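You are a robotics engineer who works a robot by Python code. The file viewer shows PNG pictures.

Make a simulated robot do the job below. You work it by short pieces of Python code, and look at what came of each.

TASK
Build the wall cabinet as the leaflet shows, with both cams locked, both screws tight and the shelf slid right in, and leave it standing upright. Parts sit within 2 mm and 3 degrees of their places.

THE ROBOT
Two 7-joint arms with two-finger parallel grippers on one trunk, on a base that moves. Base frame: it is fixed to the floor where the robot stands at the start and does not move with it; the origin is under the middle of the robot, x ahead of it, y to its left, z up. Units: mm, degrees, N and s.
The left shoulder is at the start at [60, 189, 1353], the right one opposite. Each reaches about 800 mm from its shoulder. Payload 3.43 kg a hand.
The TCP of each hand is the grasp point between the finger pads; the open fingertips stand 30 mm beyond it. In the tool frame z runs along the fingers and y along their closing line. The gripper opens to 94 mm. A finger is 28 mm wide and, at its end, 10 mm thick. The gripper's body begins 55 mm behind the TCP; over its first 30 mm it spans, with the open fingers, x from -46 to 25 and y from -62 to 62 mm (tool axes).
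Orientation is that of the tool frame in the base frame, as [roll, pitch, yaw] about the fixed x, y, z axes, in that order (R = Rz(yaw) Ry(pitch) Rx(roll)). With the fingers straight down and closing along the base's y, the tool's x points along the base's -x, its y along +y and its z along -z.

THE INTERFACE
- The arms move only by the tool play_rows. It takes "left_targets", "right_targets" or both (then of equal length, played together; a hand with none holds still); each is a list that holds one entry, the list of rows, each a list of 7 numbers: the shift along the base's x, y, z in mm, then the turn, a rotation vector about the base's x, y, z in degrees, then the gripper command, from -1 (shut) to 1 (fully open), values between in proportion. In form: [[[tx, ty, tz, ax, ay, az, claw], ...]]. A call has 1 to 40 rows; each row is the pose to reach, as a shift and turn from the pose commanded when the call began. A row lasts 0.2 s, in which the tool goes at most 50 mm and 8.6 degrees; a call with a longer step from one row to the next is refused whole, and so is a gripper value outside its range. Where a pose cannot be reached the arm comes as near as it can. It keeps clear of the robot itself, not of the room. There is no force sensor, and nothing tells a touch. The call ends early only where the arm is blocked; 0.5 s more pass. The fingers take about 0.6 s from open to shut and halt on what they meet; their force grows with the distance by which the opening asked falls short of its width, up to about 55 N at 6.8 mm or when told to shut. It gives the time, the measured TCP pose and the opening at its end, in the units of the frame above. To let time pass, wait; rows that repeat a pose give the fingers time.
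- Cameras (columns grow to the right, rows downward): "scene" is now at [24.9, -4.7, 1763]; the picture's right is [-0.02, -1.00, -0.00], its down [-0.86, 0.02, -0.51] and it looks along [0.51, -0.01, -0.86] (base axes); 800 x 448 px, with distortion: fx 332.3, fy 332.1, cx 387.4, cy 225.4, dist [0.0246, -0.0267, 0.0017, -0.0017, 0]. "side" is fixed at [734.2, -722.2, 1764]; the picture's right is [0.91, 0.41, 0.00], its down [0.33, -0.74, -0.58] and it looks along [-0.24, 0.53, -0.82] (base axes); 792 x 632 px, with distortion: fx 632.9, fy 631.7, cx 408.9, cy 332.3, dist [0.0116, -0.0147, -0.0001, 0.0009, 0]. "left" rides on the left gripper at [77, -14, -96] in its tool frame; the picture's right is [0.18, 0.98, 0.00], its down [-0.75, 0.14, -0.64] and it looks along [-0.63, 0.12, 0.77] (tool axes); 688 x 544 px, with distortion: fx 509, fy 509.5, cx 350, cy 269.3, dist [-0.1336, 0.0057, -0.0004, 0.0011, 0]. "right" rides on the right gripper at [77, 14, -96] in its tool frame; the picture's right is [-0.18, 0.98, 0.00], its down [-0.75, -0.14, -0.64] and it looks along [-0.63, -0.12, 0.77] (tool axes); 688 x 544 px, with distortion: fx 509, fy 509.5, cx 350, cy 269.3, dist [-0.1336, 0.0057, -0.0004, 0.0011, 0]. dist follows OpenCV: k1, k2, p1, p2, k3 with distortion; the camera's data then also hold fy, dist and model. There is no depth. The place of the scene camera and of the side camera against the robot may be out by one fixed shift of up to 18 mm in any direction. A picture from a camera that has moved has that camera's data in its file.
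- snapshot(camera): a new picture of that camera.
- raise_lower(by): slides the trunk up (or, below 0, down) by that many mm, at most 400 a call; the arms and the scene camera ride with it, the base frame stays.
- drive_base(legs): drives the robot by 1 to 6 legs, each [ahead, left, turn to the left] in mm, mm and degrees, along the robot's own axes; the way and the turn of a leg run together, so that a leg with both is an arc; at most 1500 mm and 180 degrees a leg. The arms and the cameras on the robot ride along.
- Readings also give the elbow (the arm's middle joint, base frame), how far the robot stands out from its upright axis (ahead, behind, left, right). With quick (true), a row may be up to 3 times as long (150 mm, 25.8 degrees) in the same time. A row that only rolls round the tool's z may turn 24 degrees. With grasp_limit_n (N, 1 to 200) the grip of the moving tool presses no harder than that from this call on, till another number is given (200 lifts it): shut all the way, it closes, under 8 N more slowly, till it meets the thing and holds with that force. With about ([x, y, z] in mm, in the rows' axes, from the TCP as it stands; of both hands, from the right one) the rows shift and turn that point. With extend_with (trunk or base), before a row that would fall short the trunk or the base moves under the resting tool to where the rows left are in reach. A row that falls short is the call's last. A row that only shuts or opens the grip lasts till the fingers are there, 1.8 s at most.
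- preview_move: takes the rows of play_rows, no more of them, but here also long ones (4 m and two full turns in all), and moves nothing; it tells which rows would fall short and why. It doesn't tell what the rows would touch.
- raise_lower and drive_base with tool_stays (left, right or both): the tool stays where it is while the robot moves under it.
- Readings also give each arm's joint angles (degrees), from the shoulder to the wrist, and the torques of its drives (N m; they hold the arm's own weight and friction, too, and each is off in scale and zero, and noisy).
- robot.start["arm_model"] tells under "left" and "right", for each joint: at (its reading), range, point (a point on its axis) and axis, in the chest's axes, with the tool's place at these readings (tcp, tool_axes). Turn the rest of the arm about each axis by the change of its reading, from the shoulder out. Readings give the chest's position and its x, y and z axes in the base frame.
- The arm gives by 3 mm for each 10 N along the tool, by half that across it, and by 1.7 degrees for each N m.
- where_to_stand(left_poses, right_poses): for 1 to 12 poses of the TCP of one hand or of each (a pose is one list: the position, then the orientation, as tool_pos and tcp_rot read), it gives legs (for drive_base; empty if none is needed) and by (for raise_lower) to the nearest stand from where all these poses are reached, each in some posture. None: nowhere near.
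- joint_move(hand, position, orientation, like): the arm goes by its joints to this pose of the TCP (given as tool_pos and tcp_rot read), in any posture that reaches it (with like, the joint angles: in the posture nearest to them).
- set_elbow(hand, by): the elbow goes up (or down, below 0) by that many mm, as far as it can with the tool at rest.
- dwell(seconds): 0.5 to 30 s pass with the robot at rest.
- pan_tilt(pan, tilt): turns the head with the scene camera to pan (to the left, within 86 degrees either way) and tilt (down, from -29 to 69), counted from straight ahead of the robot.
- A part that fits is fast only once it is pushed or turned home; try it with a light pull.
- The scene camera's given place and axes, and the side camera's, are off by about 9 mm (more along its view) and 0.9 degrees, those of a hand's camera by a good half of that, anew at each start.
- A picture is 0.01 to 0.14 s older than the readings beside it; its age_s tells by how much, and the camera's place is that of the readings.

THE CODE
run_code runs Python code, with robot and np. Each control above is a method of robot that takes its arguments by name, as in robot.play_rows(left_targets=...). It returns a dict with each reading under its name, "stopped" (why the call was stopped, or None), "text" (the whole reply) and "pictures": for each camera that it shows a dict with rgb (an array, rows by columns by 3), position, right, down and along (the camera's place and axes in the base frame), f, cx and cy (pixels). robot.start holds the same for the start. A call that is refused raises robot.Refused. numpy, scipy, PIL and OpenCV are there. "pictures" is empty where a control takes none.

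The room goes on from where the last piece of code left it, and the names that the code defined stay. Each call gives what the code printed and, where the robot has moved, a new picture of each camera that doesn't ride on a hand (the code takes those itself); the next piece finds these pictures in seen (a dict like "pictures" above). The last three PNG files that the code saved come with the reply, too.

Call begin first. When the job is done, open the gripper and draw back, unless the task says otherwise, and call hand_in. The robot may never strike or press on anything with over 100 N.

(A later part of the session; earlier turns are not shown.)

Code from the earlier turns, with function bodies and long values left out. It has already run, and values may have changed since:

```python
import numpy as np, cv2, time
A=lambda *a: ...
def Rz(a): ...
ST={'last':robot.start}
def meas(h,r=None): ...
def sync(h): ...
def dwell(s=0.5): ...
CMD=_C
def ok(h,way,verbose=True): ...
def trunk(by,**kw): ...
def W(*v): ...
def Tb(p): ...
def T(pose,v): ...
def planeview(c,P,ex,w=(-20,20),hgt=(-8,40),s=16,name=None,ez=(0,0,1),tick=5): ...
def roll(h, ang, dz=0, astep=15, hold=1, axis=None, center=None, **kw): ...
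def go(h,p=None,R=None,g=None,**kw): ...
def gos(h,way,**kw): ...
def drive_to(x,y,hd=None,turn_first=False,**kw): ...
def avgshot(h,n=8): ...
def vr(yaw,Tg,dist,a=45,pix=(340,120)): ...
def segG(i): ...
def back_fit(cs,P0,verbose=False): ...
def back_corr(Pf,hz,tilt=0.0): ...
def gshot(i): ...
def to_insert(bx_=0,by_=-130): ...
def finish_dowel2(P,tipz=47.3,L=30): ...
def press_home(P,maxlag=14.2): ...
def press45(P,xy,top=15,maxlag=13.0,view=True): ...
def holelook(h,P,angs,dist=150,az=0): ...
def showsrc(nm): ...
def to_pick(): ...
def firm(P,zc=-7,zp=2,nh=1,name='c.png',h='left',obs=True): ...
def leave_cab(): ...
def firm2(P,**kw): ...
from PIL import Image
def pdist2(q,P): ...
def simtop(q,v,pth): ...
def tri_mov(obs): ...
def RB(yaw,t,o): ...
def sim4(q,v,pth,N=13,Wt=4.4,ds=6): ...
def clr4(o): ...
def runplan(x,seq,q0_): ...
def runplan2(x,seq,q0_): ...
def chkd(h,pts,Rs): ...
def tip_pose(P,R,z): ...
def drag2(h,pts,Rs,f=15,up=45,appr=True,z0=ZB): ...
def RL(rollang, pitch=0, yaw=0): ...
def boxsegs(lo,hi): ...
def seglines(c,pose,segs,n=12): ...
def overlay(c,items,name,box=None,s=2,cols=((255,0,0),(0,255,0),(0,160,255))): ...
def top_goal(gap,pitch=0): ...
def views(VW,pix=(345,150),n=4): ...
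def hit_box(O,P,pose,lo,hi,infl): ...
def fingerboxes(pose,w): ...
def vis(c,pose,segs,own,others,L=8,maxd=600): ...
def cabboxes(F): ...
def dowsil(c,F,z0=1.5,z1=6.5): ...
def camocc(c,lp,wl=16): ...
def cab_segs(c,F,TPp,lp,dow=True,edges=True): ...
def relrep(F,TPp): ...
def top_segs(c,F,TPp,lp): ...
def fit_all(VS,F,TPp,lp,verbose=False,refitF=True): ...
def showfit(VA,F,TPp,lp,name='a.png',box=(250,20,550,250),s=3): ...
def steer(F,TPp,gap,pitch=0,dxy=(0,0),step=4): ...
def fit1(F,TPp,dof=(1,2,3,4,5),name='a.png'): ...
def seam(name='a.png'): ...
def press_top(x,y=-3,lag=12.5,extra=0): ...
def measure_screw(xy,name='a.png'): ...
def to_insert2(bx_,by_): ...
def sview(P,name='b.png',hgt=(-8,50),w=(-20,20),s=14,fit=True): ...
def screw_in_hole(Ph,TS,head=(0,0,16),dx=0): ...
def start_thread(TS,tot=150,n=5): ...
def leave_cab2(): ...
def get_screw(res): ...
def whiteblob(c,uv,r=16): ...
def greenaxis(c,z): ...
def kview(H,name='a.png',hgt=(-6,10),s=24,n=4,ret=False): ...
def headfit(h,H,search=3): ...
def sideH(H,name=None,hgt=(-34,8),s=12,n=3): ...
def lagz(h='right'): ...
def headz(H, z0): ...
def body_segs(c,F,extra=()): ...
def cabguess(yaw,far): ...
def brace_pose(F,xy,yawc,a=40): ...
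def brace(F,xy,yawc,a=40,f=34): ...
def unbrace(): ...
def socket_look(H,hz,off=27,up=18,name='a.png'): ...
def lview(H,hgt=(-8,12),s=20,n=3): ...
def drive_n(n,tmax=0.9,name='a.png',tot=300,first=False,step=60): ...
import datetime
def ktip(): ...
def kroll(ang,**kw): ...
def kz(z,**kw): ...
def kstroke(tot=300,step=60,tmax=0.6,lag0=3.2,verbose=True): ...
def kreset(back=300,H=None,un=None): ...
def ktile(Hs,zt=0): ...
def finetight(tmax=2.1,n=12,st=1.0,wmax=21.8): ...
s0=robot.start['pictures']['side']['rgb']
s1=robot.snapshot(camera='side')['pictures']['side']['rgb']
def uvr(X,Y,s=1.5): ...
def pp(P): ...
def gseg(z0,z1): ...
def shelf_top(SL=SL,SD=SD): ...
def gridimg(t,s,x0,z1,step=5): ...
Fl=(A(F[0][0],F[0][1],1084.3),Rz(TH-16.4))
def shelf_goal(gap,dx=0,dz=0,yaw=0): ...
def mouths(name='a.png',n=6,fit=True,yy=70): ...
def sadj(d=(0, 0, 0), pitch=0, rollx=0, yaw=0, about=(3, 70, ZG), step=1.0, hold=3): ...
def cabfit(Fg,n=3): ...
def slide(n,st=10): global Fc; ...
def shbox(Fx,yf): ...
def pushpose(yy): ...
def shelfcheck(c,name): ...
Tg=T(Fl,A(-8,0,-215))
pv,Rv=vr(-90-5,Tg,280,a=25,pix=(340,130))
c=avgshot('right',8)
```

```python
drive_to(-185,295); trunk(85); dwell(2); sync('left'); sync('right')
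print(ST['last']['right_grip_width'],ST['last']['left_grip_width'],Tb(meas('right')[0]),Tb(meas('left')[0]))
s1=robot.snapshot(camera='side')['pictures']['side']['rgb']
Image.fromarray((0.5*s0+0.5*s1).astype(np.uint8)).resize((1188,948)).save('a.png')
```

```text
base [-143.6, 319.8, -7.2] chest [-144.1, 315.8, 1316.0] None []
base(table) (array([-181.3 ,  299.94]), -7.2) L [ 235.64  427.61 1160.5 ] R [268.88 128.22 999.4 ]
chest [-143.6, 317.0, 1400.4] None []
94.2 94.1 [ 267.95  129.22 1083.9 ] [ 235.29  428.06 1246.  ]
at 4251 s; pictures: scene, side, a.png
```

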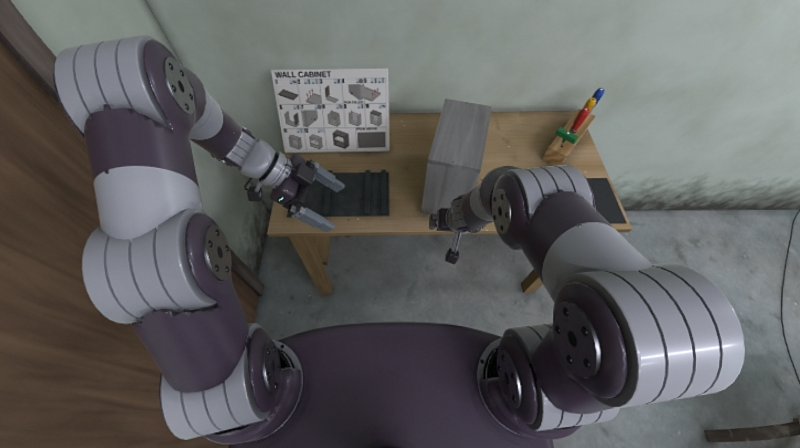

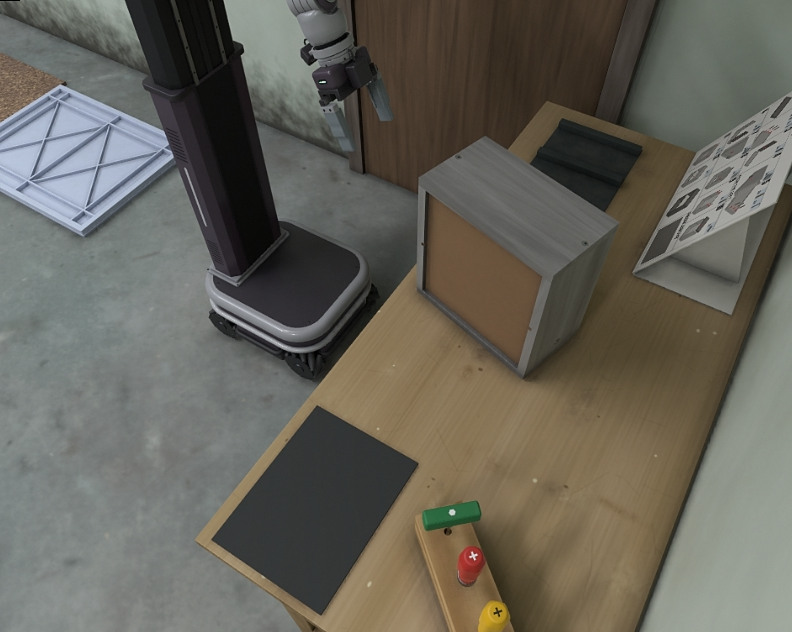

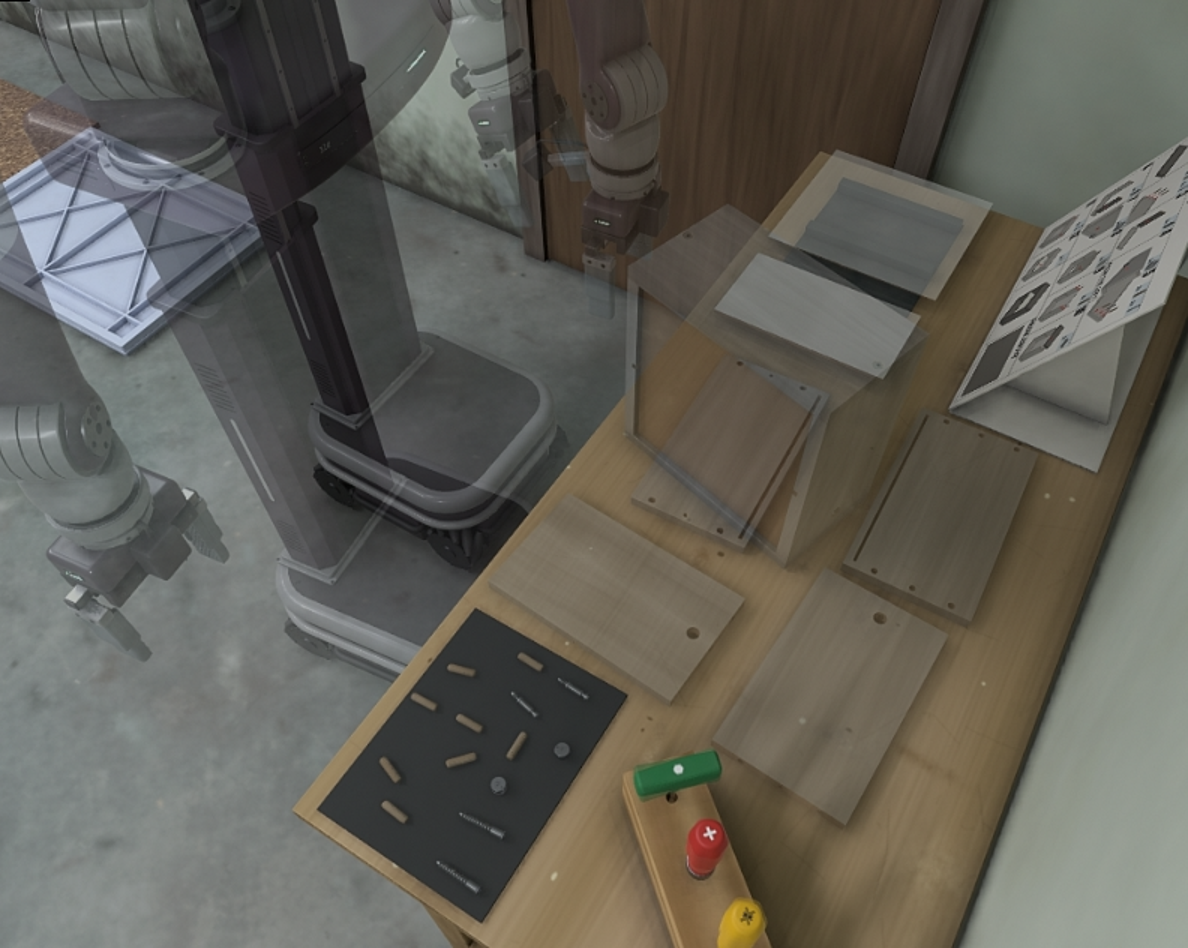

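Request:
hand_in()

```text
Handed in.
```

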